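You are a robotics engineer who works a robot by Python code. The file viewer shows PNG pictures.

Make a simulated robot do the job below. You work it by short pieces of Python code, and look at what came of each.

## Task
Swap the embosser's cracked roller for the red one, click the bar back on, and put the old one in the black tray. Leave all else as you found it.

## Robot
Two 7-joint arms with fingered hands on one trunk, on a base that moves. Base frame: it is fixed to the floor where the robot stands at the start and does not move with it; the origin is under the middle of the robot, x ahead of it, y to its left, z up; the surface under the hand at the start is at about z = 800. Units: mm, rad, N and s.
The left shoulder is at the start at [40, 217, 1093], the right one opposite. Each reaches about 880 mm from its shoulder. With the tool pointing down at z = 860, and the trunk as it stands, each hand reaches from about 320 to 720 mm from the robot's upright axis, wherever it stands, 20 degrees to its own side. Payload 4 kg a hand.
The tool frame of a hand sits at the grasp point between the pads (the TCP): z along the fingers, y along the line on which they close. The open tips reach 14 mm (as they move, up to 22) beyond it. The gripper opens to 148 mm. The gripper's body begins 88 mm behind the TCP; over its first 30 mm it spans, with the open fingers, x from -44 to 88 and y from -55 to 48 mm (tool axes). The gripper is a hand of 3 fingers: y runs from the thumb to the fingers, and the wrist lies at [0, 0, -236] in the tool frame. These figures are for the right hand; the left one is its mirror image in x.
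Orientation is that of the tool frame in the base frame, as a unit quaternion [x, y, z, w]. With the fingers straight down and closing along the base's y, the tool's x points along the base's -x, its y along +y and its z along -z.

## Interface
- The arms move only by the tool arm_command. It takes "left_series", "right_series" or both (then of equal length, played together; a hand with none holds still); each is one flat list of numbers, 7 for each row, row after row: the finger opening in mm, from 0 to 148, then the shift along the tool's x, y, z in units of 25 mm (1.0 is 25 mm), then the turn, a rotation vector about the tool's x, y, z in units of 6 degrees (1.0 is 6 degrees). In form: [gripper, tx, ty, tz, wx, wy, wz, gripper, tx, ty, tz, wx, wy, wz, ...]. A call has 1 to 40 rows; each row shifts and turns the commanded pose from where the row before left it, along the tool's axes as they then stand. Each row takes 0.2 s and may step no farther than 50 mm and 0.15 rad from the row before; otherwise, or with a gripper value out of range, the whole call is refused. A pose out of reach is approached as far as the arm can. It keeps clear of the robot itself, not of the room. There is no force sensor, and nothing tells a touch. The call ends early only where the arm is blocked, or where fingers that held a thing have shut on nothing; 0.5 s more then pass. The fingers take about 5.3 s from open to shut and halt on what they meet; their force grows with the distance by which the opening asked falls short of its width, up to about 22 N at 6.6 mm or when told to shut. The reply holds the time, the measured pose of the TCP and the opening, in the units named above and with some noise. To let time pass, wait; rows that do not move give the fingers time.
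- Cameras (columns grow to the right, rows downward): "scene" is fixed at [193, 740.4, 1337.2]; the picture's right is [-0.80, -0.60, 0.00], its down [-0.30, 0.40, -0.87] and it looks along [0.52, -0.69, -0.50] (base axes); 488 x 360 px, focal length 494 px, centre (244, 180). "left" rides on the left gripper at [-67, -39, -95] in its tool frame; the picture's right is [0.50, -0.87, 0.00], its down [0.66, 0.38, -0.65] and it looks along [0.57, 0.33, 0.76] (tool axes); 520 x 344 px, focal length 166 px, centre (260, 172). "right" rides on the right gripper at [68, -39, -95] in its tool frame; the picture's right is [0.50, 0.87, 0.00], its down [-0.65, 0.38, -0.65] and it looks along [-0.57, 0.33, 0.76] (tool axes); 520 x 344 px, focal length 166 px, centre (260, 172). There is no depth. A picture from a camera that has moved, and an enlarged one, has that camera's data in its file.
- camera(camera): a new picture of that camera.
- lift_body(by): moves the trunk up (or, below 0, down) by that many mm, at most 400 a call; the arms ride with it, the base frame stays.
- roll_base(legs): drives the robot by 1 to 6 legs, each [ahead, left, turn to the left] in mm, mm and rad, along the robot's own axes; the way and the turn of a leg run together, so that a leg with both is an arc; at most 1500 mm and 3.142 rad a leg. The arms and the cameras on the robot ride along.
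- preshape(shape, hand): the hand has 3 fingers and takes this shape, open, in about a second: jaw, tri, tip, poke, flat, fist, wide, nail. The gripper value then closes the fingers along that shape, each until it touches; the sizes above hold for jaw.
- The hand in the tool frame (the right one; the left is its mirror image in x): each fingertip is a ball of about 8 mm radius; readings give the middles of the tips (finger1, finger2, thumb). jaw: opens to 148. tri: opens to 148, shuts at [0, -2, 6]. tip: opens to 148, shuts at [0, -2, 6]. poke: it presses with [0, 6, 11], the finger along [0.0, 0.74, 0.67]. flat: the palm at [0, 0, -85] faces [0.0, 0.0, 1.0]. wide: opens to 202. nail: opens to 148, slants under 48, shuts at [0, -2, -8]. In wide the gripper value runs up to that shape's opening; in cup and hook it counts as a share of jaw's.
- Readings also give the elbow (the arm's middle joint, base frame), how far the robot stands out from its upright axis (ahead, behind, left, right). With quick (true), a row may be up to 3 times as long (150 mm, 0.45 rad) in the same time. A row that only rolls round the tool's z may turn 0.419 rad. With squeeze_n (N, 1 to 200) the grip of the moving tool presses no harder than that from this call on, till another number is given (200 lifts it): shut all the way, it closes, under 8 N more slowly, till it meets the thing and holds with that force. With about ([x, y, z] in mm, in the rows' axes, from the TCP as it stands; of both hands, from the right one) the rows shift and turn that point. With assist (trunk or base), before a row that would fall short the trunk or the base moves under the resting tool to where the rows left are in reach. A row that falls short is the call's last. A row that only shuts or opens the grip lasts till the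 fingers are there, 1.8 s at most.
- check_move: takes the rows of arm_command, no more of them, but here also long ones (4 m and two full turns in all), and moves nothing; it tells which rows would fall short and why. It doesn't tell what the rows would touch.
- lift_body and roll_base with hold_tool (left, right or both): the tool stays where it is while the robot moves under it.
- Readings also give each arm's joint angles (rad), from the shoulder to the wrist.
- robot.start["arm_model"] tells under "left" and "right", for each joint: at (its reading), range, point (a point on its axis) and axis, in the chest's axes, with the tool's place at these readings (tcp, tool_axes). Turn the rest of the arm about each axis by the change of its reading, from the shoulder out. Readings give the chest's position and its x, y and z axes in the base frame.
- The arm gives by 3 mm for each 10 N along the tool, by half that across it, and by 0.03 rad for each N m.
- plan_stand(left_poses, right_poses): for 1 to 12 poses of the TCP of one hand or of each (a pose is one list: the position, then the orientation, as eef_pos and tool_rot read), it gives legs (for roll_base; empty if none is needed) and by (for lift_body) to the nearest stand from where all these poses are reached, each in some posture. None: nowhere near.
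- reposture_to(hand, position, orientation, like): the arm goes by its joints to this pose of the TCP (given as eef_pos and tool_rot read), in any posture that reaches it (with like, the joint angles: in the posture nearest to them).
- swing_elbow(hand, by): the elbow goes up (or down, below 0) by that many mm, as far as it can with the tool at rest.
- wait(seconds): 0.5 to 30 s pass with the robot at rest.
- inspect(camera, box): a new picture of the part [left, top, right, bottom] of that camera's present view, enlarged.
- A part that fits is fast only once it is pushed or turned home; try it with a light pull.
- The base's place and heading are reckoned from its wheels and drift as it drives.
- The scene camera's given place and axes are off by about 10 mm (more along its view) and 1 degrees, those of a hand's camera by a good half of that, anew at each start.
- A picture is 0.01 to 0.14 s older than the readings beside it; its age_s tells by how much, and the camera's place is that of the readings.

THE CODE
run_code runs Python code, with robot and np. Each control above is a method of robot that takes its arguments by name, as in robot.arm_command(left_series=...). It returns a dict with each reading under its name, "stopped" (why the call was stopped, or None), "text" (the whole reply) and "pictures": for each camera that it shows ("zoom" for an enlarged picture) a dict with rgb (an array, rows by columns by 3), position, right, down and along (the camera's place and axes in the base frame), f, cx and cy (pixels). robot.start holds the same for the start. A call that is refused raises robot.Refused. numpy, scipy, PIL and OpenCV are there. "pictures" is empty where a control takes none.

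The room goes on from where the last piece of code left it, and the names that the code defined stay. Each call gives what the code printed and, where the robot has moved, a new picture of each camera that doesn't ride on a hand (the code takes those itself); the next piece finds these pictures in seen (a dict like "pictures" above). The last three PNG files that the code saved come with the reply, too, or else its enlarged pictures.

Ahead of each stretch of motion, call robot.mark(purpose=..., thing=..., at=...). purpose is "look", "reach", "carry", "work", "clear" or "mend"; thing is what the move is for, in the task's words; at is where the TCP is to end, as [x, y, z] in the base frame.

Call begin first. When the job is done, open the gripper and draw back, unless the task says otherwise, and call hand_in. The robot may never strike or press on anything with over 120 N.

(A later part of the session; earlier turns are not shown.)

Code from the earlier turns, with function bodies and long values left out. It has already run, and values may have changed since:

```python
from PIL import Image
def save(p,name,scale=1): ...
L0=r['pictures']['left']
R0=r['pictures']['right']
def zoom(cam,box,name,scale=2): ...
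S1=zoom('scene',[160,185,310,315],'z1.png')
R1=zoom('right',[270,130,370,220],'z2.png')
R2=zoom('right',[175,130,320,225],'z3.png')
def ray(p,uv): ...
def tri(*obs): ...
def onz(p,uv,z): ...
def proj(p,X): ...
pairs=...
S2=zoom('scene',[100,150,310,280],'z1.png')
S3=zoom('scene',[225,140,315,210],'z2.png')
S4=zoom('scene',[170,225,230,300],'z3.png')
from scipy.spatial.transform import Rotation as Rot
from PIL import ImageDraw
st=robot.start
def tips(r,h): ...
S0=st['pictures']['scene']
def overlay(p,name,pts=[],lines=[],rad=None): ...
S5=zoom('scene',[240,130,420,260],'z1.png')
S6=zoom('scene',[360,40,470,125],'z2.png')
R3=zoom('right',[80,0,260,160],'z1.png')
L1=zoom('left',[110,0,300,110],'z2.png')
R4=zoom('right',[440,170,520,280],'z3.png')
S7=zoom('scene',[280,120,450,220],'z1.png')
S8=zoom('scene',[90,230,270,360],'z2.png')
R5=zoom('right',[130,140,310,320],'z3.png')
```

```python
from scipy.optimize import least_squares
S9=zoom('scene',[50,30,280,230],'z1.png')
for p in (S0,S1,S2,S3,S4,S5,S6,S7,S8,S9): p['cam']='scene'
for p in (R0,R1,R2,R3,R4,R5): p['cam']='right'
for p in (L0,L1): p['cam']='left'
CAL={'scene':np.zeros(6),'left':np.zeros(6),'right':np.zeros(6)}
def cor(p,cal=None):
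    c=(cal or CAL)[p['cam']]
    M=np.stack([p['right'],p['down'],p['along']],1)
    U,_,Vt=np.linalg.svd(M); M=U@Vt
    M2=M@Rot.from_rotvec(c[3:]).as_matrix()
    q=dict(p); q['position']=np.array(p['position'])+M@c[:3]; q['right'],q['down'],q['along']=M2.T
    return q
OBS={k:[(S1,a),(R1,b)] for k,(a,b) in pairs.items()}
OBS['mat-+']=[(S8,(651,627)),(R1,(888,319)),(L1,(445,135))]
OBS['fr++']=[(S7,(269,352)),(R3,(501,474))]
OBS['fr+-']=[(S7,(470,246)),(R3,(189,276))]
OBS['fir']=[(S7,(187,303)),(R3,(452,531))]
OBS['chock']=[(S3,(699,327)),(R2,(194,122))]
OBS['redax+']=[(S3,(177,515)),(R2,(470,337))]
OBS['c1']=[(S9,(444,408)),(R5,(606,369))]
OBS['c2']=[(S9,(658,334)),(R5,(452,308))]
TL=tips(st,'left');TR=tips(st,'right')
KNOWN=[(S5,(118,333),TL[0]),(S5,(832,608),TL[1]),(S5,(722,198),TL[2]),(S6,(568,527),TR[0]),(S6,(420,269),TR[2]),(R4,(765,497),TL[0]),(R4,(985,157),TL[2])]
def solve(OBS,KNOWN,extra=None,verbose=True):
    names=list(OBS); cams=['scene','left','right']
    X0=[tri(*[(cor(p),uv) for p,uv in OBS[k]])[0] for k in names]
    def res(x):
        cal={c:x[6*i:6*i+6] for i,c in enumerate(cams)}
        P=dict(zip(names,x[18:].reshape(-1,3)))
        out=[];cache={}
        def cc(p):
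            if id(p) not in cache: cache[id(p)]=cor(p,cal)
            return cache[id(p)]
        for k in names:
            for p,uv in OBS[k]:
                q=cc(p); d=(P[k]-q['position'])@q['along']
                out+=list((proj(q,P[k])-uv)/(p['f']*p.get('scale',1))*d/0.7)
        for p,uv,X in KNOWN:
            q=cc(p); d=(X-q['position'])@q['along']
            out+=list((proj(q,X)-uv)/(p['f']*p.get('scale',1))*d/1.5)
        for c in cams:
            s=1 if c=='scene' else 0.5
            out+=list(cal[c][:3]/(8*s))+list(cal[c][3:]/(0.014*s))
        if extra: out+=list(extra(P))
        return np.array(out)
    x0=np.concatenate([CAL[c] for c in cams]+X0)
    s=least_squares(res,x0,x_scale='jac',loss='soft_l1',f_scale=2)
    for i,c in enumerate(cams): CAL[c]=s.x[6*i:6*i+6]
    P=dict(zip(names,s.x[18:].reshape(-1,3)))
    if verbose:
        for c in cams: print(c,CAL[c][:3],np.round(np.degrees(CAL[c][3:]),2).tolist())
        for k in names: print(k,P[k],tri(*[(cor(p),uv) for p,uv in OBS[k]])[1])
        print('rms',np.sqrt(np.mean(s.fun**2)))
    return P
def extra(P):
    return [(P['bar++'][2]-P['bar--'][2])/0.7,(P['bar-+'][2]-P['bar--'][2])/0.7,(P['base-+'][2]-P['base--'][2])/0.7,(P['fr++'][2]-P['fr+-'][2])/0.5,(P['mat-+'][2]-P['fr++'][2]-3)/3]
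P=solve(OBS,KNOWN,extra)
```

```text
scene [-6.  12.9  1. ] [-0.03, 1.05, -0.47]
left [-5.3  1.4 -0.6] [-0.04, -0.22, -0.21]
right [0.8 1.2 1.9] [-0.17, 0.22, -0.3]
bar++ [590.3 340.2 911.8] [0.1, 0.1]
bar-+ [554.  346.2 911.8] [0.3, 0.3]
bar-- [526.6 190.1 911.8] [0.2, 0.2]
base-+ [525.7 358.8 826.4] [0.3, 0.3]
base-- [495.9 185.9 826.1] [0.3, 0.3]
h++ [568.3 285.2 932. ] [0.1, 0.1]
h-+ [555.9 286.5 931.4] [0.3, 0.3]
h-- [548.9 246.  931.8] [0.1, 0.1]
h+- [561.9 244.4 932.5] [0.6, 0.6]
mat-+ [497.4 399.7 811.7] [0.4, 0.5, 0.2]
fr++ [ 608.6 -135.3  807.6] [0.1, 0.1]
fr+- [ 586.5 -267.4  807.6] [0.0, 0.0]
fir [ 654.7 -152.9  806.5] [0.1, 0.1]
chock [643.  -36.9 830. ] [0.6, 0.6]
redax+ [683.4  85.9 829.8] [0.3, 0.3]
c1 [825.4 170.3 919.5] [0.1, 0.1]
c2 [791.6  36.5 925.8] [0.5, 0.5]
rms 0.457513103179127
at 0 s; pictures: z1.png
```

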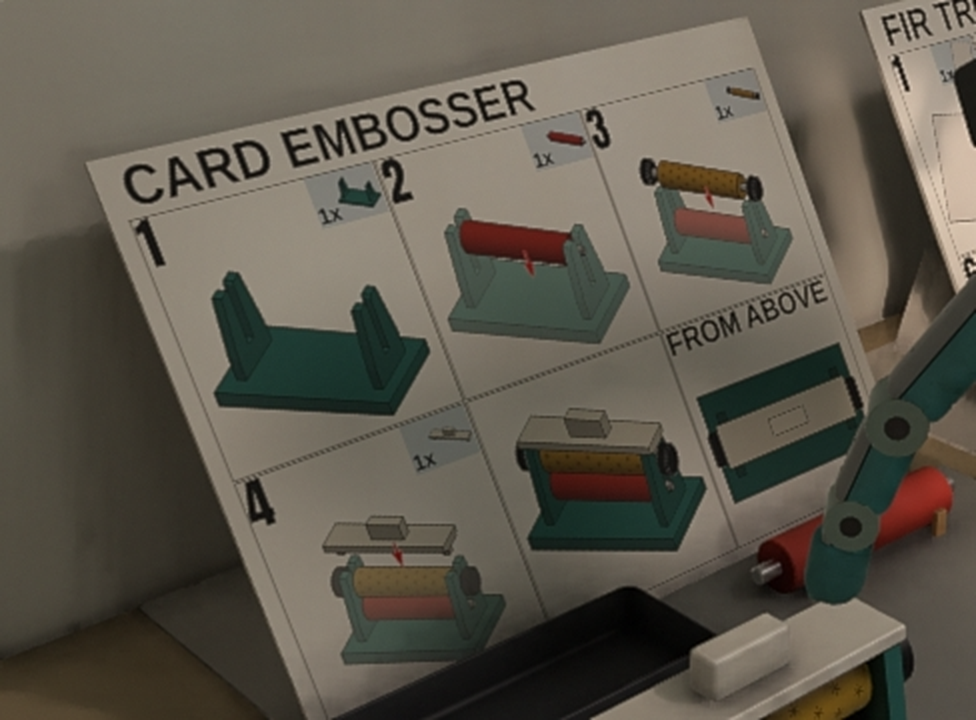

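```python
OBS['c1']=[(S9,(467,402)),(R5,(606,369))]
OBS['c2']=[(S9,(660,332)),(R5,(452,308))]
OBS['c3']=[(S9,(377,160)),(R5,(541,558))]
OBS['c4']=[(S9,(584,110)),(R5,(353,517))]
OBS['c5']=[(S3,(121,434)),(R2,(337,341))]
OBS['tr+-']=[(S2,(486,257)),(R2,(572,470))]
OBS['tr++']=[(S2,(70,447)),(R2,(876,632))]
OBS['tr-+']=[(S2,(183,536)),(R2,(989,568))]
P=solve(OBS,KNOWN,extra)
print('mat', onz(cor(R3),(775,139),811), onz(cor(R3),(511,613),811), onz(cor(S8),(72,115),811))
print('table edge',onz(cor(L1),(0,437),803),onz(cor(L1),(845,0),803),onz(cor(R3),(697,0),803))
print('floor wall',onz(cor(L1),(250,362),0),onz(cor(L1),(455,688),0),onz(cor(L0),(500,432),0))
print('chair legs',onz(cor(L0),(522,230),0),onz(cor(L0),(425,263),0),onz(cor(L0),(552,310),0))
print('chair seat',[onz(cor(L0),uv,450) for uv in [(528,288),(396,330),(570,394),(457,415)]])
print('robot base',[onz(cor(L0),uv,200) for uv in [(595,180),(620,100),(700,38),(770,33),(620,255)]])
print('red-',onz(cor(R2),(86,119),829.5))
print('shelf',[onz(cor(L1),(500,216),z) for z in (700,500,400,100)])
```

```text
scene [-5.7 13.1  1.3] [-0.0, 1.03, -0.43]
left [-5.2  1.3 -0.7] [-0.03, -0.22, -0.21]
right [0.8 1.4 1.7] [-0.14, 0.21, -0.32]
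bar++ [590.3 340.  911.9] [0.1, 0.1]
bar-+ [554.  346.1 911.9] [0.3, 0.3]
bar-- [526.6 190.  911.9] [0.2, 0.2]
base-+ [525.7 358.6 826.5] [0.4, 0.4]
base-- [496.  185.8 826.2] [0.4, 0.4]
h++ [568.3 285.1 932.1] [0.1, 0.1]
h-+ [555.9 286.4 931.5] [0.3, 0.3]
h-- [548.9 245.8 931.8] [0.1, 0.1]
h+- [561.9 244.3 932.6] [0.5, 0.5]
mat-+ [497.5 399.5 811.8] [0.3, 0.4, 0.1]
fr++ [ 608.8 -135.6  807.5] [0.2, 0.2]
fr+- [ 586.8 -267.9  807.6] [0.0, 0.0]
fir [ 654.9 -153.1  806.5] [0.0, 0.0]
chock [643.2 -37.  830.1] [0.6, 0.6]
redax+ [683.5  85.8 830. ] [0.2, 0.2]
c1 [813.6 165.1 925.6] [0.6, 0.6]
c2 [790.2  36.2 927.2] [0.1, 0.1]
c3 [ 875.5  155.5 1038.4] [0.4, 0.4]
c4 [ 851.4   25.  1039.7] [0.0, 0.0]
c5 [727.6  45.2 813.3] [0.1, 0.1]
tr+- [717.6 150.8 842.8] [0.8, 0.8]
tr++ [750.6 337.5 840.4] [0.5, 0.5]
tr-+ [682.5 348.3 841.2] [0.5, 0.5]
rms 0.473980290496521
mat [416.5 -67.2 811. ] [ 688.3 -114.7  811. ] [768.6 352.  811. ]
table edge [519.  598.2 803. ] [464.1 285.1 803. ] [ 395.9 -107.8  803. ]
floor wall [603.9 936.7   0. ] [ 212.8 1017.9    0. ] [-979.2 1264.5    0. ]
chair legs [ 31.6 536.9   0. ] [104.1 923.3   0. ] [-333.4  597.7    0. ]
chair seat [array([ 54. , 507.1, 450. ]), array([117.4, 886.6, 450. ]), array([-363.3,  581.5,  450. ]), array([-270.7,  970.3,  450. ])]
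robot base [array([123.1, 259.2, 200. ]), array([257.4, 144.1, 200. ]), array([275.6, -38.7, 200. ]), array([ 210.1, -168.3,  200. ]), array([-118.9,  271.7,  200. ])]
red- [660.  -68.7 829.5]
shelf [array([487.5, 427.8, 700. ]), array([508.6, 480.4, 500. ]), array([519.2, 506.7, 400. ]), array([550.9, 585.7, 100. ])]
at 0 s; pictures: none, as the robot has not moved
```

```python
from scipy.spatial.transform import Slerp
from scipy.interpolate import CubicSpline
STATE={'r':st}
def Rdown(yaw_y):
    # tool z down, tool y at heading yaw_y (deg)
    a=np.radians(yaw_y); y=np.array([np.cos(a),np.sin(a),0]); z=np.array([0,0,-1.]); return Rot.from_matrix(np.stack([np.cross(y,z),y,z],1))
def pose(h,r=None):
    r=r or STATE['r']; return np.array(r[h+'_eef_pos'],float),Rot.from_quat(r[h+'_tool_rot'])
def rounded(pts,rad):
    pts=[np.array(p,float) for p in pts]; out=[pts[0]]
    for i in range(1,len(pts)-1):
        a,b,c=pts[i-1:i+2]; la=np.linalg.norm(b-a); lc=np.linalg.norm(c-b)
        p0=b+(a-b)/la*min(rad,la*(0.9 if i==1 else 0.5)); p2=b+(c-b)/lc*min(rad,lc*(0.9 if i==len(pts)-2 else 0.5))
        for t in np.linspace(0,1,12): out.append((1-t)**2*p0+2*t*(1-t)*b+t*t*p2)
    out.append(pts[-1]); return np.array(out)
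def prof(n):
    if n<=2: return np.arange(1,n+1)/n
    k=min(3.0,n/2); w=np.array([min(1,(i+0.7)/k,(n-i-0.3)/k) for i in range(n)]); return np.cumsum(w)/w.sum()
def plan(p0,R0_,way,R1_,n,rad=30,rot=(0,1)):
    P_=rounded([p0]+list(way),rad); s=np.r_[0,np.cumsum(np.linalg.norm(np.diff(P_,axis=0),axis=1))]
    f=prof(n); L=max(s[-1],1e-9)
    ps=np.stack([np.interp(f*L,s,P_[:,k]) for k in range(3)],1)
    Rs=Slerp([0,1],Rot.concatenate([R0_,R1_]))(np.clip((f-rot[0])/(rot[1]-rot[0]),0,1))
    return [(ps[i],Rs[i]) for i in range(n)]
def torows(p0,R0_,traj,g):
    rows=[];p,R=p0,R0_
    g=np.broadcast_to(g,(len(traj),))
    for (q,Q),gi in zip(traj,g):
        rows+=[float(gi)]+list(R.inv().apply(q-p)/25)+list((R.inv()*Q).as_rotvec()/np.radians(6)); p,R=q,Q
    return [float(x) for x in rows]
def series(h,way,R1_,g,n,**k):
    p0,R0_=pose(h); return torows(p0,R0_,plan(p0,R0_,way,R0_ if R1_ is None else R1_,n,**k),g)
def show(r,hands=('left','right')):
    print('t',r['time'],'stopped',r['stopped'])
    for h in hands:
        p,R=pose(h,r); M=R.as_matrix()
        print(h,p,'yawY %.2f'%np.degrees(np.arctan2(M[1,1],M[0,1])),'z',np.round(M[:,2],3).tolist(),'w',r[h+'_width'],r[h+'_fingertips'],'elbow',r[h+'_elbow'],'q',r[h+'_joint angles'])
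def go(left=None,right=None,**k):
    a={}
    if left is not None:a['left_series']=left
    if right is not None:a['right_series']=right
    r=robot.arm_command(**a,**k); STATE['r']=r; show(r,[h for h,s in (('left',left),('right',right)) if s is not None])
    if r['stopped']: print(r['text'])
    return r
# emulate the stand (88,100,20deg) in the present frame
B=np.array([88,100,0.]);H=20; Rb=Rot.from_euler('z',H,degrees=True); B0=np.array([-4.2,1.2,0])
em=lambda X:Rb.inv().apply(np.array(X)-B)+B0
p0,R0_=pose('right')
tr=[(em(X),Rdown(170-H)) for X in [(553,266,932),(553,266,980),(522,81,960),(522,81,840),(522,81,960),(550,266,960),(550,266,860),(550,266,960),(692,251,950),(692,251,835),(692,251,920),(664,10,920),(664,10,832),(664,10,950),(550,266,950)]]
print(robot.check_move(right_series=torows(p0,R0_,tr,80))['text'])
p0,R0_=pose('left')
tr=[(em(X),Rdown(170-H)) for X in [(540,500,1030),(550,266,980),(550,266,890)]]
print(robot.check_move(left_series=torows(p0,R0_,tr[:1],80))['text'])
```

```text
every row is in reach
right fingertips at the last pose, as now bent (base frame): [[415.0, -43.0, 945.0], [486.0, 80.0, 945.0], [557.0, -43.0, 946.0]]
every row is in reach
left fingertips at the last pose, as now bent (base frame): [[556.0, 304.0, 1026.0], [485.0, 181.0, 1026.0], [627.0, 181.0, 1026.0]]
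at 0 s; pictures: scene
```

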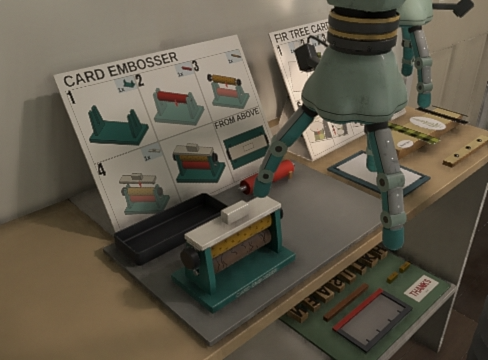

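```python
p0,R0_=pose('left')
print(robot.check_move(left_series=torows(p0,R0_,tr,80))['text'])
th=np.radians(20); V=np.array([[np.sin(th)/th,-(1-np.cos(th))/th],[(1-np.cos(th))/th,np.sin(th)/th]])
al=np.linalg.solve(V,(B-B0)[:2]); print(al)
robot.mark(purpose='reach',thing='the bar',at=[514,266,1079])
r=robot.roll_base(legs=[[float(al[0]),float(al[1]),float(th)]]); STATE['r']=r; print(r['text'])
def zoom(cam,box,name=None,scale=2):
    r=robot.inspect(camera=cam,box=[int(round(b)) for b in box]); z=r['pictures']['zoom']
    if name: save(z,name,scale)
    z['scale']=scale; z['cam']=cam
    return z
def shot(cam,name=None,scale=2):
    r=robot.camera(camera=cam); z=r['pictures'][cam]
    if name: save(z,name,scale)
    z['scale']=scale; z['cam']=cam
    return z
Ra=shot('right','z1.png'); La=shot('left','z2.png')
```

```text
left hand would fall short: row 2, 3 (row 2: joint 1, 2 at its end (1 is at the shoulder); short by 239.0 mm and 0.0 rad; the last pose is in reach with the trunk moved by 50.0 mm; with assist the robot looks for a place from which the rows are in reach)
left fingertips at the last pose, as now bent (base frame): [[486.0, 81.0, 886.0], [415.0, -42.0, 885.0], [557.0, -42.0, 886.0]]
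[108.5  81.7]
time: 2.3
left_eef_pos: [320.8, 543.4, 1067.2]
left_tool_rot: [-0.173, 0.985, 0.0, 0.0]
left_width: 147.9
left_shape: jaw
left_fingertips: [[-71.4, 41.5, 5.3], [71.5, 41.1, 6.1], [0.6, -82.2, 6.6]]
left_joint angles: [-0.192, 2.354, 0.367, 2.0, -1.307, 1.604, -1.48]
left_elbow: [41.1, 581.4, 1348.0]
right_eef_pos: [513.4, 264.7, 1078.3]
right_tool_rot: [-0.173, 0.985, 0.0, -0.001]
right_width: 147.8
right_shape: jaw
right_fingertips: [[70.5, 40.9, 6.3], [-70.5, 40.3, 6.2], [-0.3, -81.8, 5.6]]
right_joint angles: [2.082, 0.176, -1.585, 1.489, -1.777, 2.075, 2.204]
right_elbow: [515.9, -15.0, 1269.6]
trunk travel left (down, up): [-263.0, 243.0]
robot x, y, heading: [90.0, 100.8, 0.348]
stands out: [534.0, 276.0, 550.0, 310.0]
chest position: [94.3, 102.1, 1092.6]
chest axes: [[0.9402, 0.3405, -0.0034], [-0.3405, 0.9402, -0.0008], [0.0029, 0.0019, 1.0]]
at 2 s; pictures: scene, z1.png, z2.png
```

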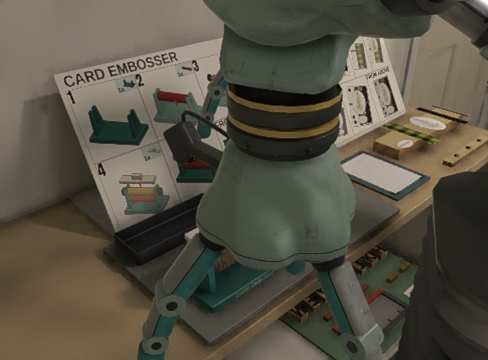

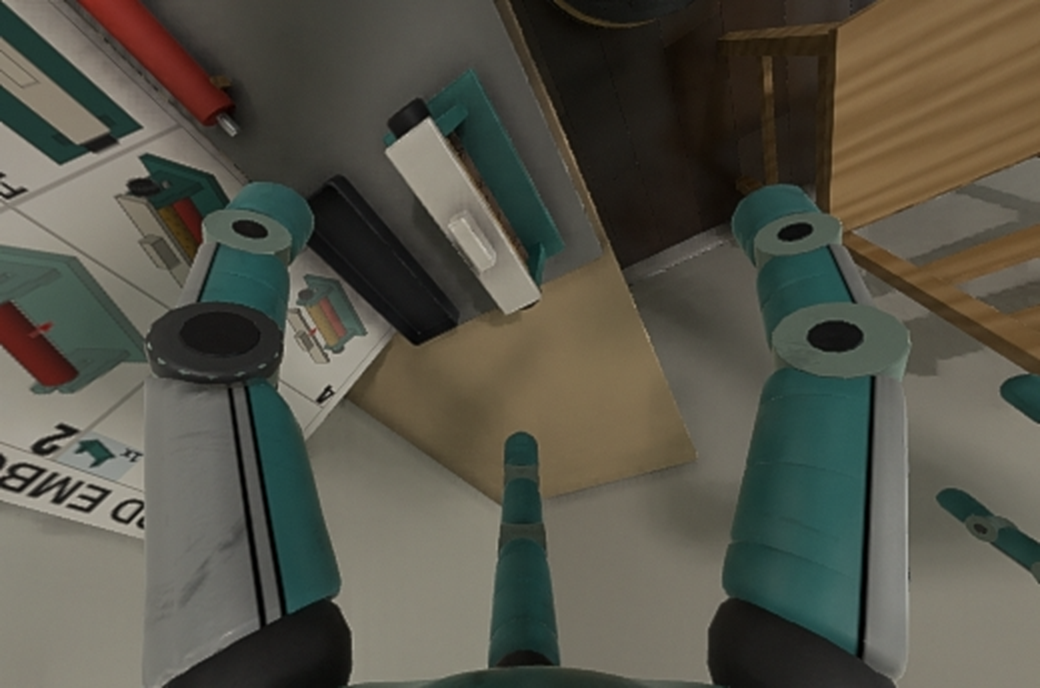

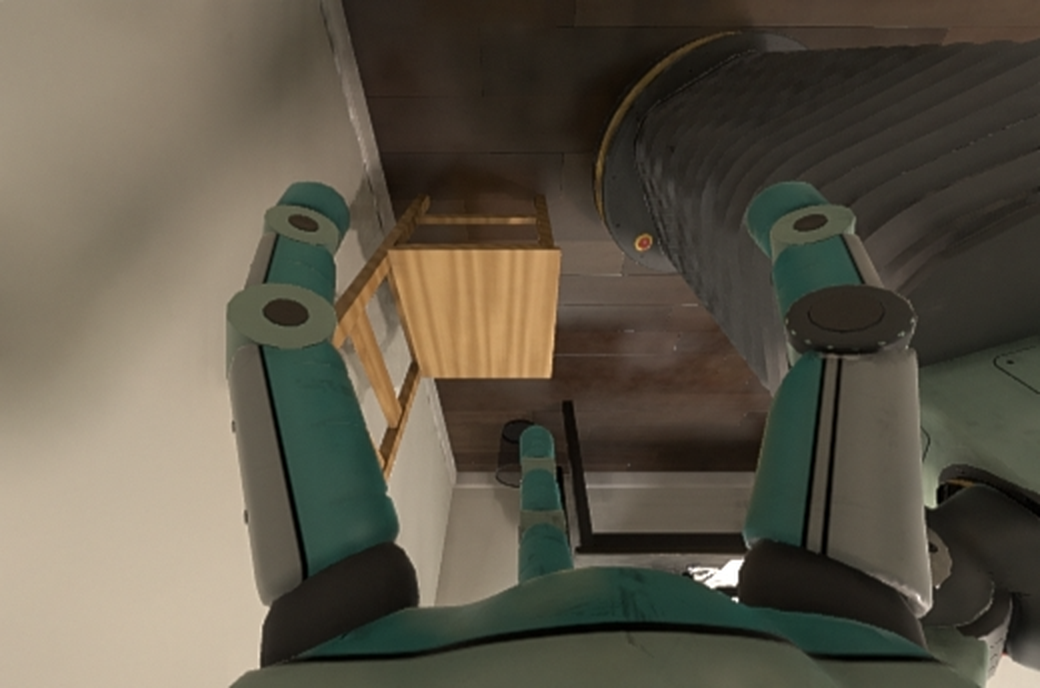

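```python
AM=robot.start['arm_model']
def fk(h,q,r=None):
    r=r or STATE['r']; m=AM[h]; R=np.eye(3); t=np.zeros(3); pts=[]
    for i in range(7):
        p=np.array(m['point'][i]); a=np.array(m['axis'][i]); a=a/np.linalg.norm(a)
        pts.append(R@p+t)
        Ri=Rot.from_rotvec(a*(q[i]-m['at'][i])).as_matrix(); ti=p-Ri@p
        t=R@ti+t; R=R@Ri
    C=np.array(r['chest axes']).T; c=np.array(r['chest position'])
    return C@(R@np.array(m['tcp'])+t)+c, Rot.from_matrix(C@R@np.array(m['tool_axes']).T), np.array(pts)@C.T+c
ql=np.array(STATE['r']['left_joint angles'])
print(fk('left',ql)[0],fk('left',ql)[2][3])
def ik(h,p,R,q0,fix=None):
    lo,hi=np.array(AM[h]['range']).T
    def res(q):
        a,b,_=fk(h,q); o=list(a-p)+list((b*R.inv()).as_rotvec()*300)+list((q-q0)*0.05)
        if fix: o.append((q[fix[0]]-fix[1])*100)
        return o
    s=least_squares(res,np.clip(q0,lo+1e-3,hi-1e-3),bounds=(lo,hi)); return s.x,np.linalg.norm(s.fun[:6])
np.set_printoptions(precision=2,suppress=True)
rng=np.random.default_rng(0); lo,hi=np.array(AM['left']['range']).T
for tgt in [(540,500,1030),(550,266,890)]:
    sols=[]
    for i in range(30):
        q,e=ik('left',np.array(tgt,float),Rdown(170),rng.uniform(lo,hi))
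        if e<1: sols.append(q)
    print(tgt)
    for q in sorted(sols,key=lambda q:q[0]): print(q,fk('left',q)[2][3].round())
p0,R0_=pose('left')
for tgt in [(540,500,1030),(540,400,1030),(550,330,1030)]:
    print(robot.check_move(left_series=torows(p0,R0_,[(np.array(tgt,float),Rdown(170))],80))['text'])
```

```text
[ 316.8  540.7 1071. ] [  42.8  579.  1348.9]
(540, 500, 1030)
[ 1.67  0.54 -1.15  1.32 -2.86  2.82 -0.98] [ 305.  581. 1138.]
[ 1.73  0.56 -1.26  1.32 -2.61  2.62 -0.8 ] [ 298.  584. 1154.]
[ 1.75  0.56 -1.3   1.32  2.67 -2.56 -1.84] [ 296.  584. 1159.]
[ 2.23  0.47 -2.25  1.32 -1.45  1.72 -0.45] [ 265.  547. 1286.]
[ 2.24  0.47 -2.26  1.32 -1.44  1.72 -0.45] [ 265.  546. 1286.]
[ 2.28 -0.4   2.37  1.32 -1.84 -1.63  2.54] [ 355.  294. 1302.]
[ 2.28 -0.4   2.37  1.32 -1.84 -1.63  2.54] [ 355.  294. 1302.]
[ 2.28 -0.4   2.37  1.32  0.33  1.63 -1.58] [ 355.  294. 1302.]
[ 2.28 -0.4   2.37  1.32  0.33  1.63 -1.58] [ 355.  294. 1302.]
[ 2.34 -0.34  2.51  1.32 -2.   -1.54  2.58] [ 344.  308. 1319.]
[ 2.36  0.35 -2.57  1.32 -1.1   1.52 -0.52] [ 267.  509. 1323.]
[ 2.36  0.35 -2.57  1.32 -1.1   1.52 -0.52] [ 267.  509. 1323.]
(550, 266, 890)
[ 1.29  0.13 -1.05  1.58  2.49 -2.78 -1.13] [ 383.  456. 1008.]
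[ 1.72  0.21 -1.69  1.58 -1.98  1.79  0.27] [ 376.  484. 1146.]
[ 1.92  0.16 -1.97  1.58  2.35 -1.47 -1.95] [ 371.  465. 1206.]
[ 1.92  0.16 -1.98  1.58 -1.63  1.46  0.34] [ 370.  464. 1208.]
[ 1.99  0.13 -2.09  1.58 -1.5   1.35  0.34] [ 368.  451. 1229.]
[ 2.06  0.08 -2.21  1.58 -1.34  1.23  0.32] [ 365.  434. 1250.]
[ 2.25 -0.13 -2.57  1.58 -0.76  0.93  0.09] [ 354.  358. 1302.]
every row is in reach
left fingertips at the last pose, as now bent (base frame): [[511.0, 577.0, 1026.0], [486.0, 437.0, 1026.0], [619.0, 485.0, 1026.0]]
left hand would fall short: row 1 (row 1: joint 1, 2 at its end (1 is at the shoulder); short by 50.0 mm and 0.209 rad; another posture of the arm reaches the last pose; with assist the robot looks for a place from which the rows are in reach)
left fingertips at the last pose, as now bent (base frame): [[511.0, 477.0, 1026.0], [486.0, 337.0, 1026.0], [619.0, 385.0, 1026.0]]
left hand would fall short: row 1 (row 1: joint 1, 2 at its end (1 is at the shoulder); short by 102.0 mm and 0.332 rad; the last pose is in reach with the trunk moved by -100.0 mm; with assist the robot looks for a place from which the rows are in reach)
left fingertips at the last pose, as now bent (base frame): [[521.0, 407.0, 1026.0], [496.0, 267.0, 1026.0], [629.0, 315.0, 1026.0]]
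at 2 s; pictures: scene
```

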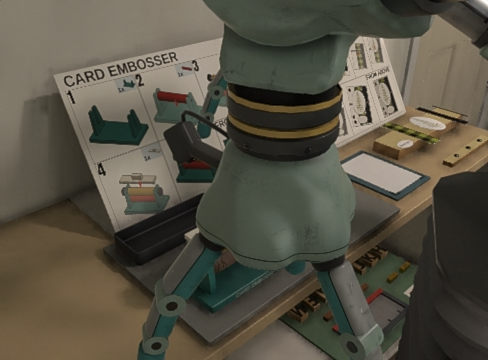

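```python
for tgt in [(540,500,1030),(520,530,1040)]:
    qg,e=ik('left',np.array(tgt,float),Rdown(170),np.array([2.23,0.47,-2.25,1.32,-1.45,1.72,-0.45]),fix=(2,-2.25)); print(qg,e)
    for t in np.linspace(0,1,9):
        a,b,pts=fk('left',ql+(qg-ql)*t); print(a.round(),b.as_matrix()[:,2],pts[3].round(),pts[5].round())
Ra1=zoom('right',[175,25,315,180],'z1.png')
Ra2=zoom('right',[30,0,190,110],'z2.png')
```

```text
[ 2.23  0.47 -2.25  1.32 -1.45  1.72 -0.45] 1.232501166714482e-07
[ 317.  541. 1071.] [ 0.  0. -1.] [  43.  579. 1349.] [ 316.  540. 1307.]
[ 277.  611. 1064.] [ 0.18 -0.15 -0.97] [ -43.  612. 1287.] [ 234.  647. 1293.]
[ 264.  642. 1019.] [ 0.33 -0.33 -0.89] [ -79.  640. 1201.] [ 188.  719. 1227.]
[295. 633. 964.] [ 0.38 -0.51 -0.77] [ -59.  664. 1118.] [ 204.  752. 1146.]
[356. 591. 928.] [ 0.33 -0.65 -0.69] [   7.  679. 1066.] [ 278.  744. 1090.]
[422. 535. 917.] [ 0.2  -0.7  -0.69] [  98.  679. 1062.] [ 376.  699. 1080.]
[475. 487. 928.] [ 0.05 -0.61 -0.79] [ 185.  659. 1107.] [ 463.  632. 1114.]
[514. 473. 960.] [-0.02 -0.37 -0.93] [ 245.  615. 1188.] [ 519.  561. 1179.]
[ 540.  500. 1030.] [-0. -0. -1.] [ 265.  547. 1286.] [ 540.  500. 1266.]
[ 2.26  0.55 -2.25  1.34 -1.5   1.77 -0.51] 1.4106919059314979e-06
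[ 317.  541. 1071.] [ 0.  0. -1.] [  43.  579. 1349.] [ 316.  540. 1307.]
[ 275.  611. 1066.] [ 0.18 -0.14 -0.97] [ -43.  610. 1290.] [ 234.  644. 1296.]
[ 259.  644. 1023.] [ 0.32 -0.31 -0.9 ] [ -82.  637. 1207.] [ 185.  717. 1235.]
[285. 638. 970.] [ 0.37 -0.48 -0.79] [ -66.  661. 1126.] [ 197.  752. 1157.]
[343. 603. 933.] [ 0.33 -0.62 -0.71] [  -4.  678. 1074.] [ 265.  748. 1101.]
[407. 553. 922.] [ 0.21 -0.67 -0.71] [  81.  681. 1068.] [ 358.  710. 1090.]
[460. 512. 934.] [ 0.07 -0.59 -0.81] [ 165.  666. 1110.] [ 443.  650. 1123.]
[498. 502. 968.] [-0.01 -0.36 -0.93] [ 224.  627. 1189.] [ 500.  586. 1188.]
[ 520.  530. 1040.] [ 0.  0. -1.] [ 243.  565. 1286.] [ 520.  530. 1276.]
at 2 s; pictures: z1.png, z2.png
```

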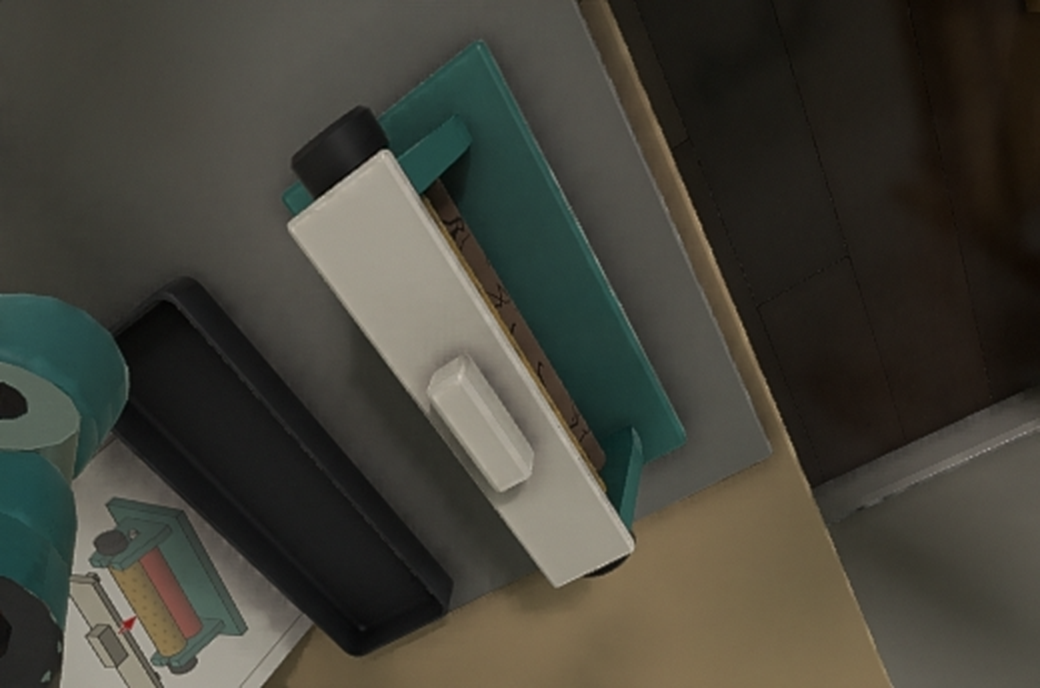

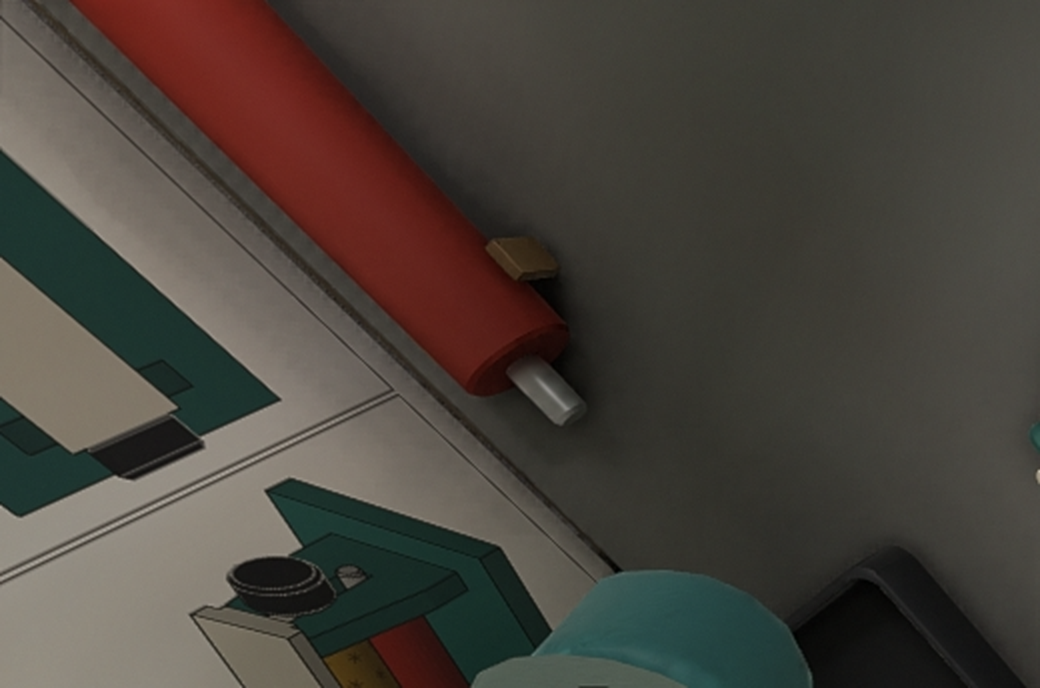

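```python
WAITL=np.array([545,515,1020.])
qg,e=ik('left',WAITL,Rdown(170),np.array([2.23,0.47,-2.25,1.32,-1.45,1.72,-0.45]),fix=(2,-2.3)); print(qg,e,fk('left',qg)[2][3])
robot.mark(purpose='reach',thing='the yellow roller',at=WAITL.tolist())
try:
    r=robot.reposture_to(hand='left',position=WAITL.tolist(),orientation=Rdown(170).as_quat().tolist(),like=qg.tolist()); STATE['r']=r; print(r['text'])
    Lb=shot('left','z1.png')
except robot.Refused as e: print('refused',e)
```

```text
[ 2.22  0.47 -2.3   1.29 -1.41  1.69 -0.49] 1.1350975485860642e-06 [ 268.69  546.69 1281.97]
time: 9.1
left_eef_pos: [546.5, 515.1, 1018.3]
left_tool_rot: [-0.643, 0.766, -0.003, 0.0]
left_width: 147.9
left_shape: jaw
left_fingertips: [[-71.4, 41.5, 5.3], [71.5, 41.1, 6.1], [0.6, -82.2, 6.6]]
left_joint angles: [2.231, 0.482, -2.274, 1.316, -1.438, 1.698, -0.464]
left_elbow: [260.6, 549.6, 1282.6]
right_eef_pos: [511.2, 265.3, 1078.3]
right_tool_rot: [-0.173, 0.985, -0.001, -0.001]
right_width: 147.8
right_shape: jaw
right_fingertips: [[70.5, 40.9, 6.3], [-70.5, 40.3, 6.2], [-0.3, -81.8, 5.6]]
right_joint angles: [2.091, 0.175, -1.593, 1.491, -1.765, 2.066, 2.21]
right_elbow: [511.5, -14.5, 1271.5]
trunk travel left (down, up): [-263.0, 243.0]
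robot x, y, heading: [90.0, 100.7, 0.348]
stands out: [664.0, 276.0, 448.0, 309.0]
chest position: [95.2, 103.1, 1091.2]
chest axes: [[0.9402, 0.3406, -0.0049], [-0.3406, 0.9402, -0.0009], [0.0042, 0.0025, 1.0]]
at 9 s; pictures: scene, z1.png
```

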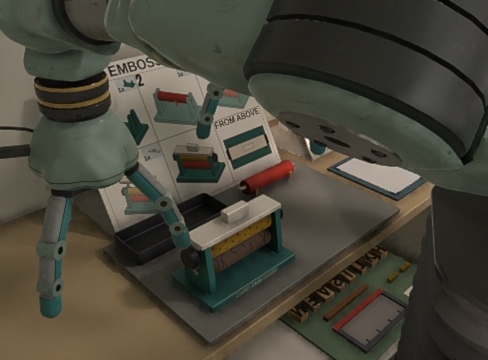

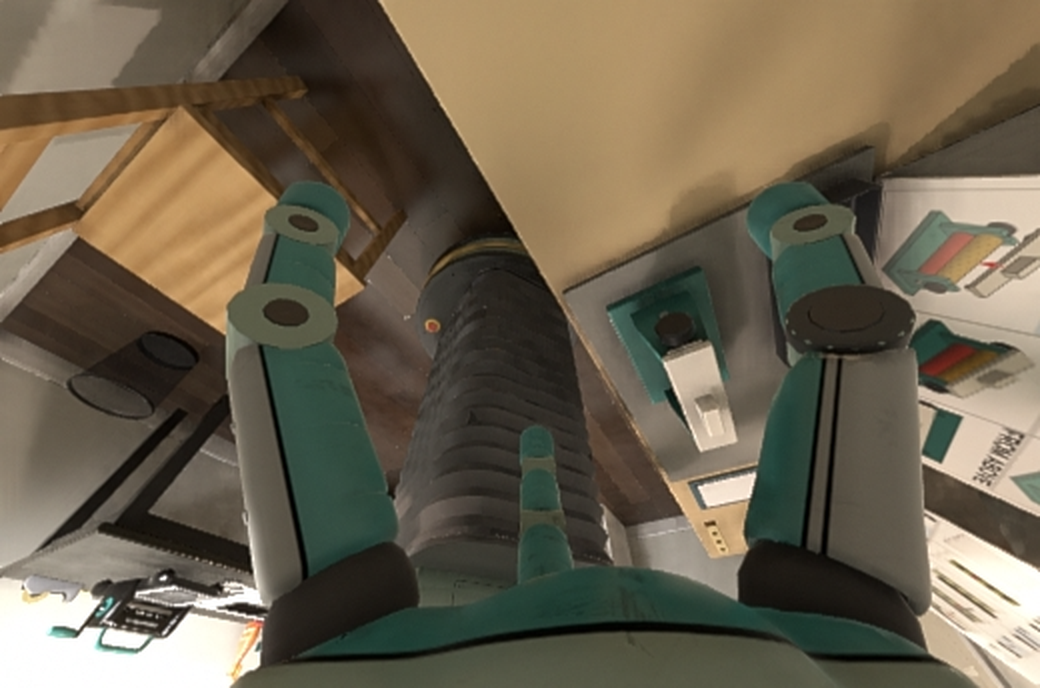

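```python
Lb1=zoom('left',[270,120,400,245],'z1.png')
robot.mark(purpose='reach',thing='the bar',at=[553.8,266.3,930])
r=go(right=series('right',[(553.8,266.3,1000),(553.8,266.3,970)],Rdown(170),56,14))
Rb=shot('right','z2.png')
```

```text
t 12.7 stopped None
right [554.3 265.1 969.8] yawY 169.86 z [-0.002, -0.004, -1.0] w 55.4 [[30.6, 17.4, 5.8], [-31.3, 17.0, 5.9], [-0.1, -36.3, 6.0]] elbow [539.9, -15.2, 1214.4] q [1.927, 0.206, -1.721, 1.532, -1.799, 1.833, 1.239]
at 13 s; pictures: scene, z1.png, z2.png
```

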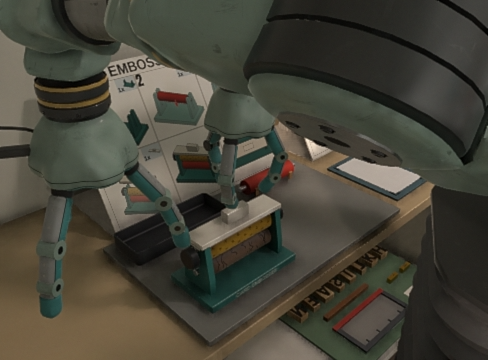

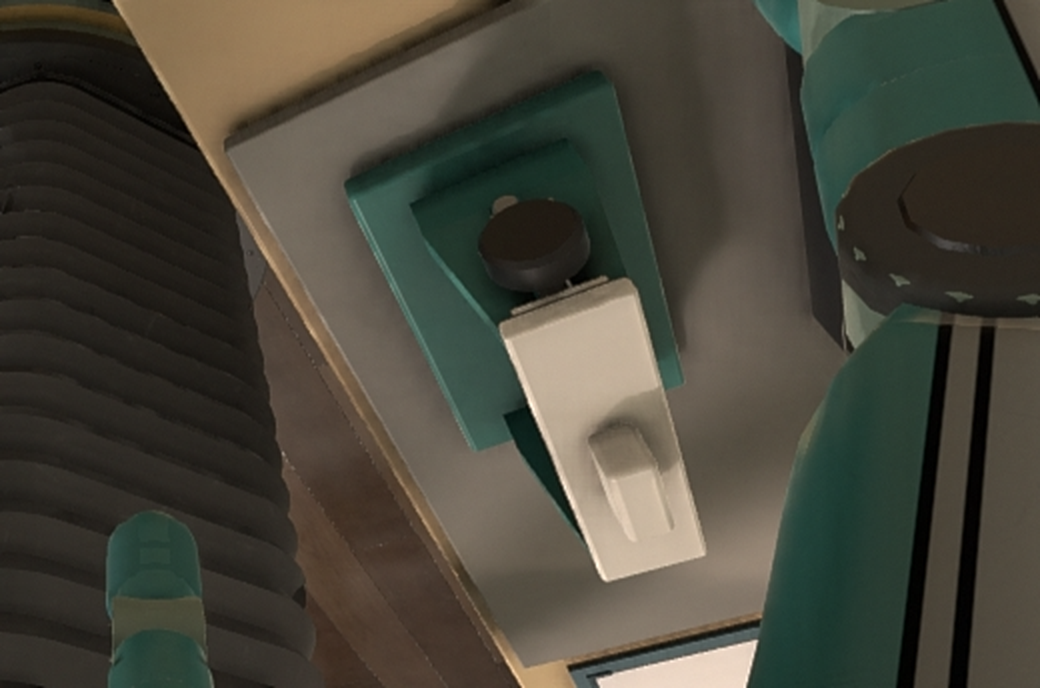

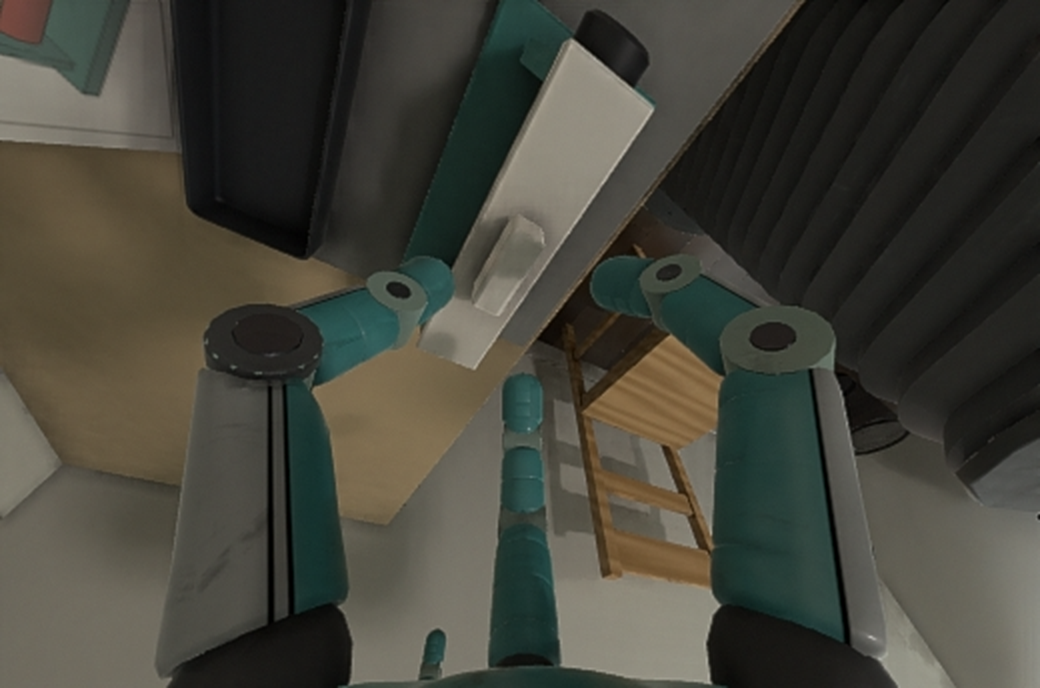

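```python
Rb1=zoom('right',[190,0,340,195],'z1.png')
Lb2=zoom('left',[320,180,420,280]); 
Sb1=zoom('scene',[190,150,310,250])
TRb=tips(STATE['r'],'right'); TLb=tips(STATE['r'],'left'); rb=STATE['r']
overlay(cor(Lb2),'z2.png',list(TRb),rad=8)
overlay(cor(Sb1),'z3.png',list(TRb),rad=8)
```

```text
at 13 s; pictures: z1.png, z2.png, z3.png
```

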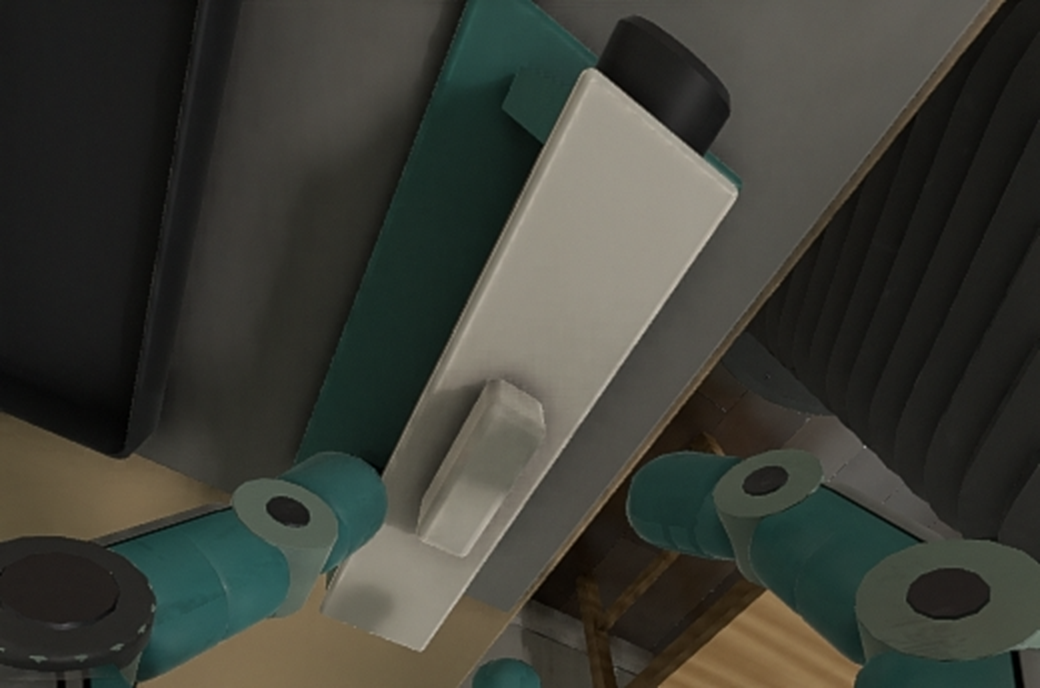

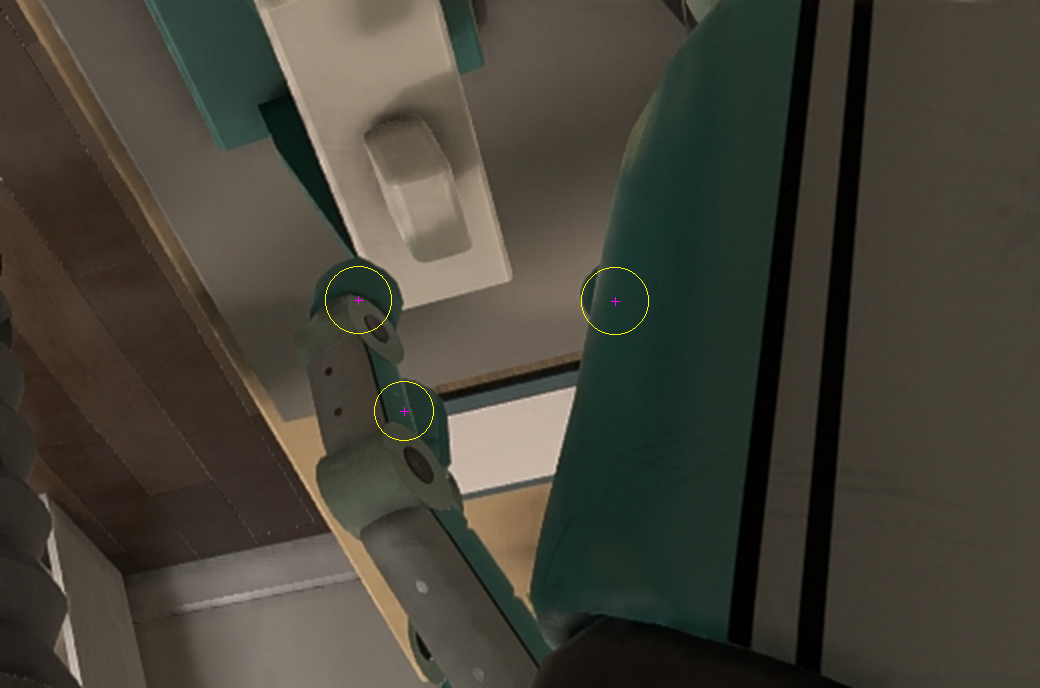

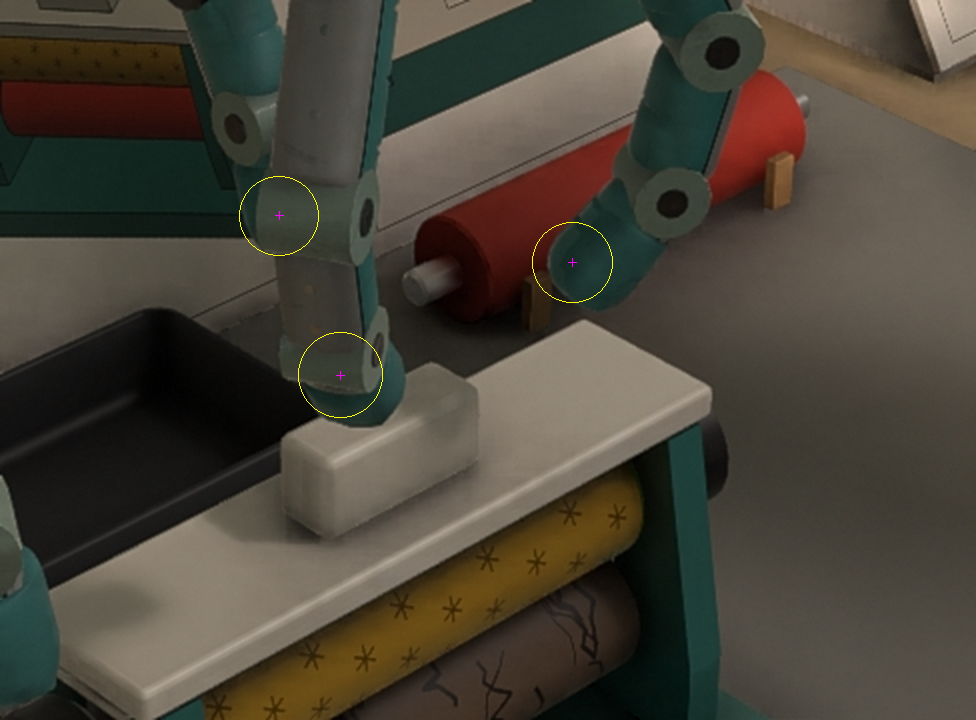

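```python
def add(p,d):
    for k,uv in d.items(): OBS.setdefault(k,[]).append((p,uv))
add(Ra1,{'bar--':(386,152),'bar+-':(290,227),'bar++':(558,587),'bar-+':(633,547),'base--':(480,42),'base-+':(686,441),'base+-':(283,198),'mat-+':(771,454),'h--':(459,372),'h+-':(428,393),'h++':(501,491),'h-+':(526,476),'tr++':(355,655),'tr-+':(445,613)})
add(Ra2,{'c5':(396,393),'redax+':(572,415)})
add(Lb1,{'bar-+':(502,335),'bar++':(636,290),'bar--':(607,581),'bar+-':(705,555),'base-+':(350,196),'base++':(611,82),'base--':(474,451),'base+-':(683,384),'mat-+':(227,150),'mat--':(528,667),'h-+':(604,478),'h++':(653,463),'h--':(634,542),'h+-':(673,531)})
add(Rb1,{'bar+-':(592,72),'bar--':(737,192),'bar++':(324,613),'bar-+':(422,651),'h+-':(503,402),'h--':(545,428),'h++':(422,541),'h-+':(464,557),'mat-+':(508,613)})
add(Sb1,{'bar+-':(584,321)})
add(R1,{'bar+-':(378,408),'base+-':(247,263)}); add(S1,{'base++':(133,495)}); add(R3,{'mat--':(775,139)})
for p in (R0,R1,R2,R3,R4,R5): p['grp']='R0'; p['old']=True
for p in (L0,L1): p['grp']='L0'; p['old']=True
for p in (Ra1,Ra2): p['grp']='Ra'
Lb1['grp']='Lb'; Rb1['grp']='Rb'; Rb['grp']='Rb'
DR=np.zeros(3); GN={}
def drift(X,dr): return Rot.from_euler('z',dr[2]).apply(X)+np.array([dr[0],dr[1],0])
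def cor(p,cal=None,dr=None,gn=None):
    c=(cal or CAL)[p['cam']]; dr=DR if dr is None else dr; gn=GN if gn is None else gn
    if p.get('grp') in gn: c=c+gn[p['grp']]
    M=np.stack([p['right'],p['down'],p['along']],1)
    U,_,Vt=np.linalg.svd(M); M=U@Vt
    M2=M@Rot.from_rotvec(c[3:]).as_matrix(); pos=np.array(p['position'])+M@c[:3]
    if p.get('old'): pos=drift(pos,dr); M2=Rot.from_euler('z',dr[2]).as_matrix()@M2
    q=dict(p); q['position']=pos; q['right'],q['down'],q['along']=M2.T
    return q
def solve(extra=None,verbose=True):
    global DR
    names=[k for k in OBS if len(OBS[k])>1]; cams=['scene','left','right']
    grps=sorted({p['grp'] for k in names for p,_ in OBS[k] if 'grp' in p}); ng=len(grps)
    X0=[tri(*[(cor(p),uv) for p,uv in OBS[k]])[0] for k in names]
    def unpack(x): return {c:x[6*i:6*i+6] for i,c in enumerate(cams)},x[18:21],{g:x[21+6*i:27+6*i] for i,g in enumerate(grps)},dict(zip(names,x[21+6*ng:].reshape(-1,3)))
    def res(x):
        cal,dr,gn,P=unpack(x); out=[];cache={}
        def cc(p):
            if id(p) not in cache: cache[id(p)]=cor(p,cal,dr,gn)
            return cache[id(p)]
        for k in names:
            for p,uv in OBS[k]:
                q=cc(p); d=(P[k]-q['position'])@q['along']
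                out+=list((proj(q,P[k])-uv)/(p['f']*p.get('scale',1))*d/0.6)
        for p,uv,X in KNOWN:
            X=drift(X,dr); q=cc(p); d=(X-q['position'])@q['along']
            out+=list((proj(q,X)-uv)/(p['f']*p.get('scale',1))*d/2.5)
        for c in cams:
            s=1 if c=='scene' else 0.5
            out+=list(cal[c][:3]/(8*s))+list(cal[c][3:]/(0.014*s))
        out+=list(dr/np.array([3,3,0.008]))
        for g in grps: out+=list(gn[g][:3]/0.4)+list(gn[g][3:]/0.002)
        if extra: out+=list(extra(P))
        return np.array(out)
    x0=np.concatenate([CAL[c] for c in cams]+[DR]+[GN.get(g,np.zeros(6)) for g in grps]+X0)
    s=least_squares(res,x0,x_scale='jac',max_nfev=6)
    cal,DR,gn,P=unpack(s.x); CAL.update(cal); GN.update(gn)
    cov=np.linalg.inv(s.jac.T@s.jac); sd=unpack(np.sqrt(np.diag(cov)))
    if verbose:
        for c in cams: print(c,CAL[c][:3],np.degrees(CAL[c][3:]),'sd',sd[0][c][:3])
        print('drift',DR[:2],np.degrees(DR[2]))
        for g in grps: print(g,gn[g][:3],np.degrees(gn[g][3:]))
        for k in names: print(k,P[k],sd[3][k],tri(*[(cor(p),uv) for p,uv in OBS[k]])[1])
        print('rms',np.sqrt(np.mean(s.fun**2)))
    return P
P=solve(extra)
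bc=np.mean([P['bar'+s] for s in ('++','+-','-+','--')],0); hc=np.mean([P['h'+s] for s in ('++','+-','-+','--')],0)
ax=P['bar++']+P['bar-+']-P['bar+-']-P['bar--']; ax2=P['base++']+P['base-+']-P['base+-']-P['base--']
print(bc,hc,np.mean([P['base'+s] for s in ('++','+-','-+','--')],0),np.degrees(np.arctan2(ax[1],ax[0])),np.degrees(np.arctan2(ax2[1],ax2[0])))
```

```text
scene [-7.29 11.43 -1.47] [-0.11  1.   -0.2 ] sd [2.14 1.87 2.36]
left [-5.42  4.95 -1.69] [ 0.34 -0.48 -0.34] sd [1.38 1.57 1.33]
right [-1.57  0.02  2.63] [-0.28  0.47 -0.07] sd [0.97 0.97 1.  ]
drift [0.39 0.29] -0.03635142386376652
L0 [ 0.03 -0.02 -0.  ] [0.01 0.01 0.01]
Lb [-0.09  0.07 -0.02] [ 0.02 -0.05 -0.04]
R0 [ 0.07  0.09 -0.18] [-0.13 -0.03 -0.09]
Ra [-0.13 -0.11  0.21] [0.05 0.02 0.05]
Rb [ 0.05  0.02 -0.01] [0.05 0.05 0.04]
bar++ [592.94 341.09 911.98] [0.89 0.85 1.16] [0.1, 0.2, 0.6, 1.1, 0.5]
bar-+ [555.86 347.31 911.6 ] [0.85 0.82 1.14] [0.7, 0.2, 0.9, 0.6, 0.3]
bar-- [528.56 190.77 911.59] [0.97 0.89 1.13] [0.2, 0.4, 0.7, 0.5, 0.4]
base-+ [527.93 360.65 825.95] [0.94 0.83 1.3 ] [0.7, 0.2, 0.7, 0.7]
base-- [497.35 186.79 825.38] [1.08 0.94 1.3 ] [0.7, 0.5, 0.2, 0.8]
h++ [570.74 285.92 931.85] [0.89 0.82 1.13] [0.3, 0.1, 0.4, 0.8, 0.5]
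h-+ [557.97 287.47 931.46] [0.87 0.81 1.12] [0.2, 0.4, 1.4, 1.5, 0.4]
h-- [551.16 246.08 931.43] [0.9  0.82 1.13] [0.1, 0.3, 0.2, 0.1, 0.5]
h+- [563.74 244.15 932.01] [0.92 0.83 1.14] [0.4, 1.2, 0.2, 0.4, 1.3]
mat-+ [499.83 401.58 812.08] [0.92 0.83 1.35] [0.8, 0.1, 0.1, 0.1, 0.7, 0.5]
fr++ [ 610.16 -135.24  806.17] [2.03 1.88 1.96] [0.0, 0.0]
fr+- [ 587.47 -266.7   806.27] [2.31 2.45 2.02] [0.2, 0.2]
fir [ 656.28 -152.76  805.17] [2.16 1.99 2.05] [0.1, 0.1]
chock [645.   -36.98 828.78] [1.78 1.56 1.74] [0.6, 0.6]
redax+ [685.78  85.82 829.17] [1.53 1.28 1.64] [0.3, 0.3, 0.3]
c1 [816.44 165.15 925.56] [1.69 1.38 1.62] [0.6, 0.6]
c2 [792.57  35.72 926.63] [1.86 1.54 1.67] [0.1, 0.1]
c3 [ 878.6   154.77 1038.7 ] [1.86 1.52 1.64] [0.6, 0.6]
c4 [ 853.95   23.86 1039.35] [2.04 1.67 1.67] [0.3, 0.3]
c5 [729.83  45.25 812.48] [1.74 1.44 1.78] [0.2, 0.2, 0.3]
tr+- [720.18 151.35 842.32] [1.52 1.25 1.62] [0.8, 0.8]
tr++ [753.33 338.94 840.72] [1.41 1.17 1.61] [0.6, 0.2, 0.4]
tr-+ [685.94 350.11 841.91] [1.22 1.05 1.51] [1.4, 0.2, 1.6]
bar+- [565.75 184.56 911.57] [1.   0.92 1.21] [0.2, 0.4, 0.5, 0.1, 0.4]
base+- [592.42 169.9  824.74] [1.19 1.01 1.45] [0.9, 0.5, 0.6]
base++ [623.8  344.46 825.51] [1.18 1.42 1.87] [0.0, 0.0]
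mat-- [418.33 -66.89 811.9 ] [1.61 1.64 1.94] [0.4, 0.4]
rms 0.678880484904473
[560.78 265.93 911.68] [560.9  265.91 931.69] [560.37 265.45 825.39] 80.12709624068536 79.9155104037456
at 13 s; pictures: none, as the robot has not moved
```

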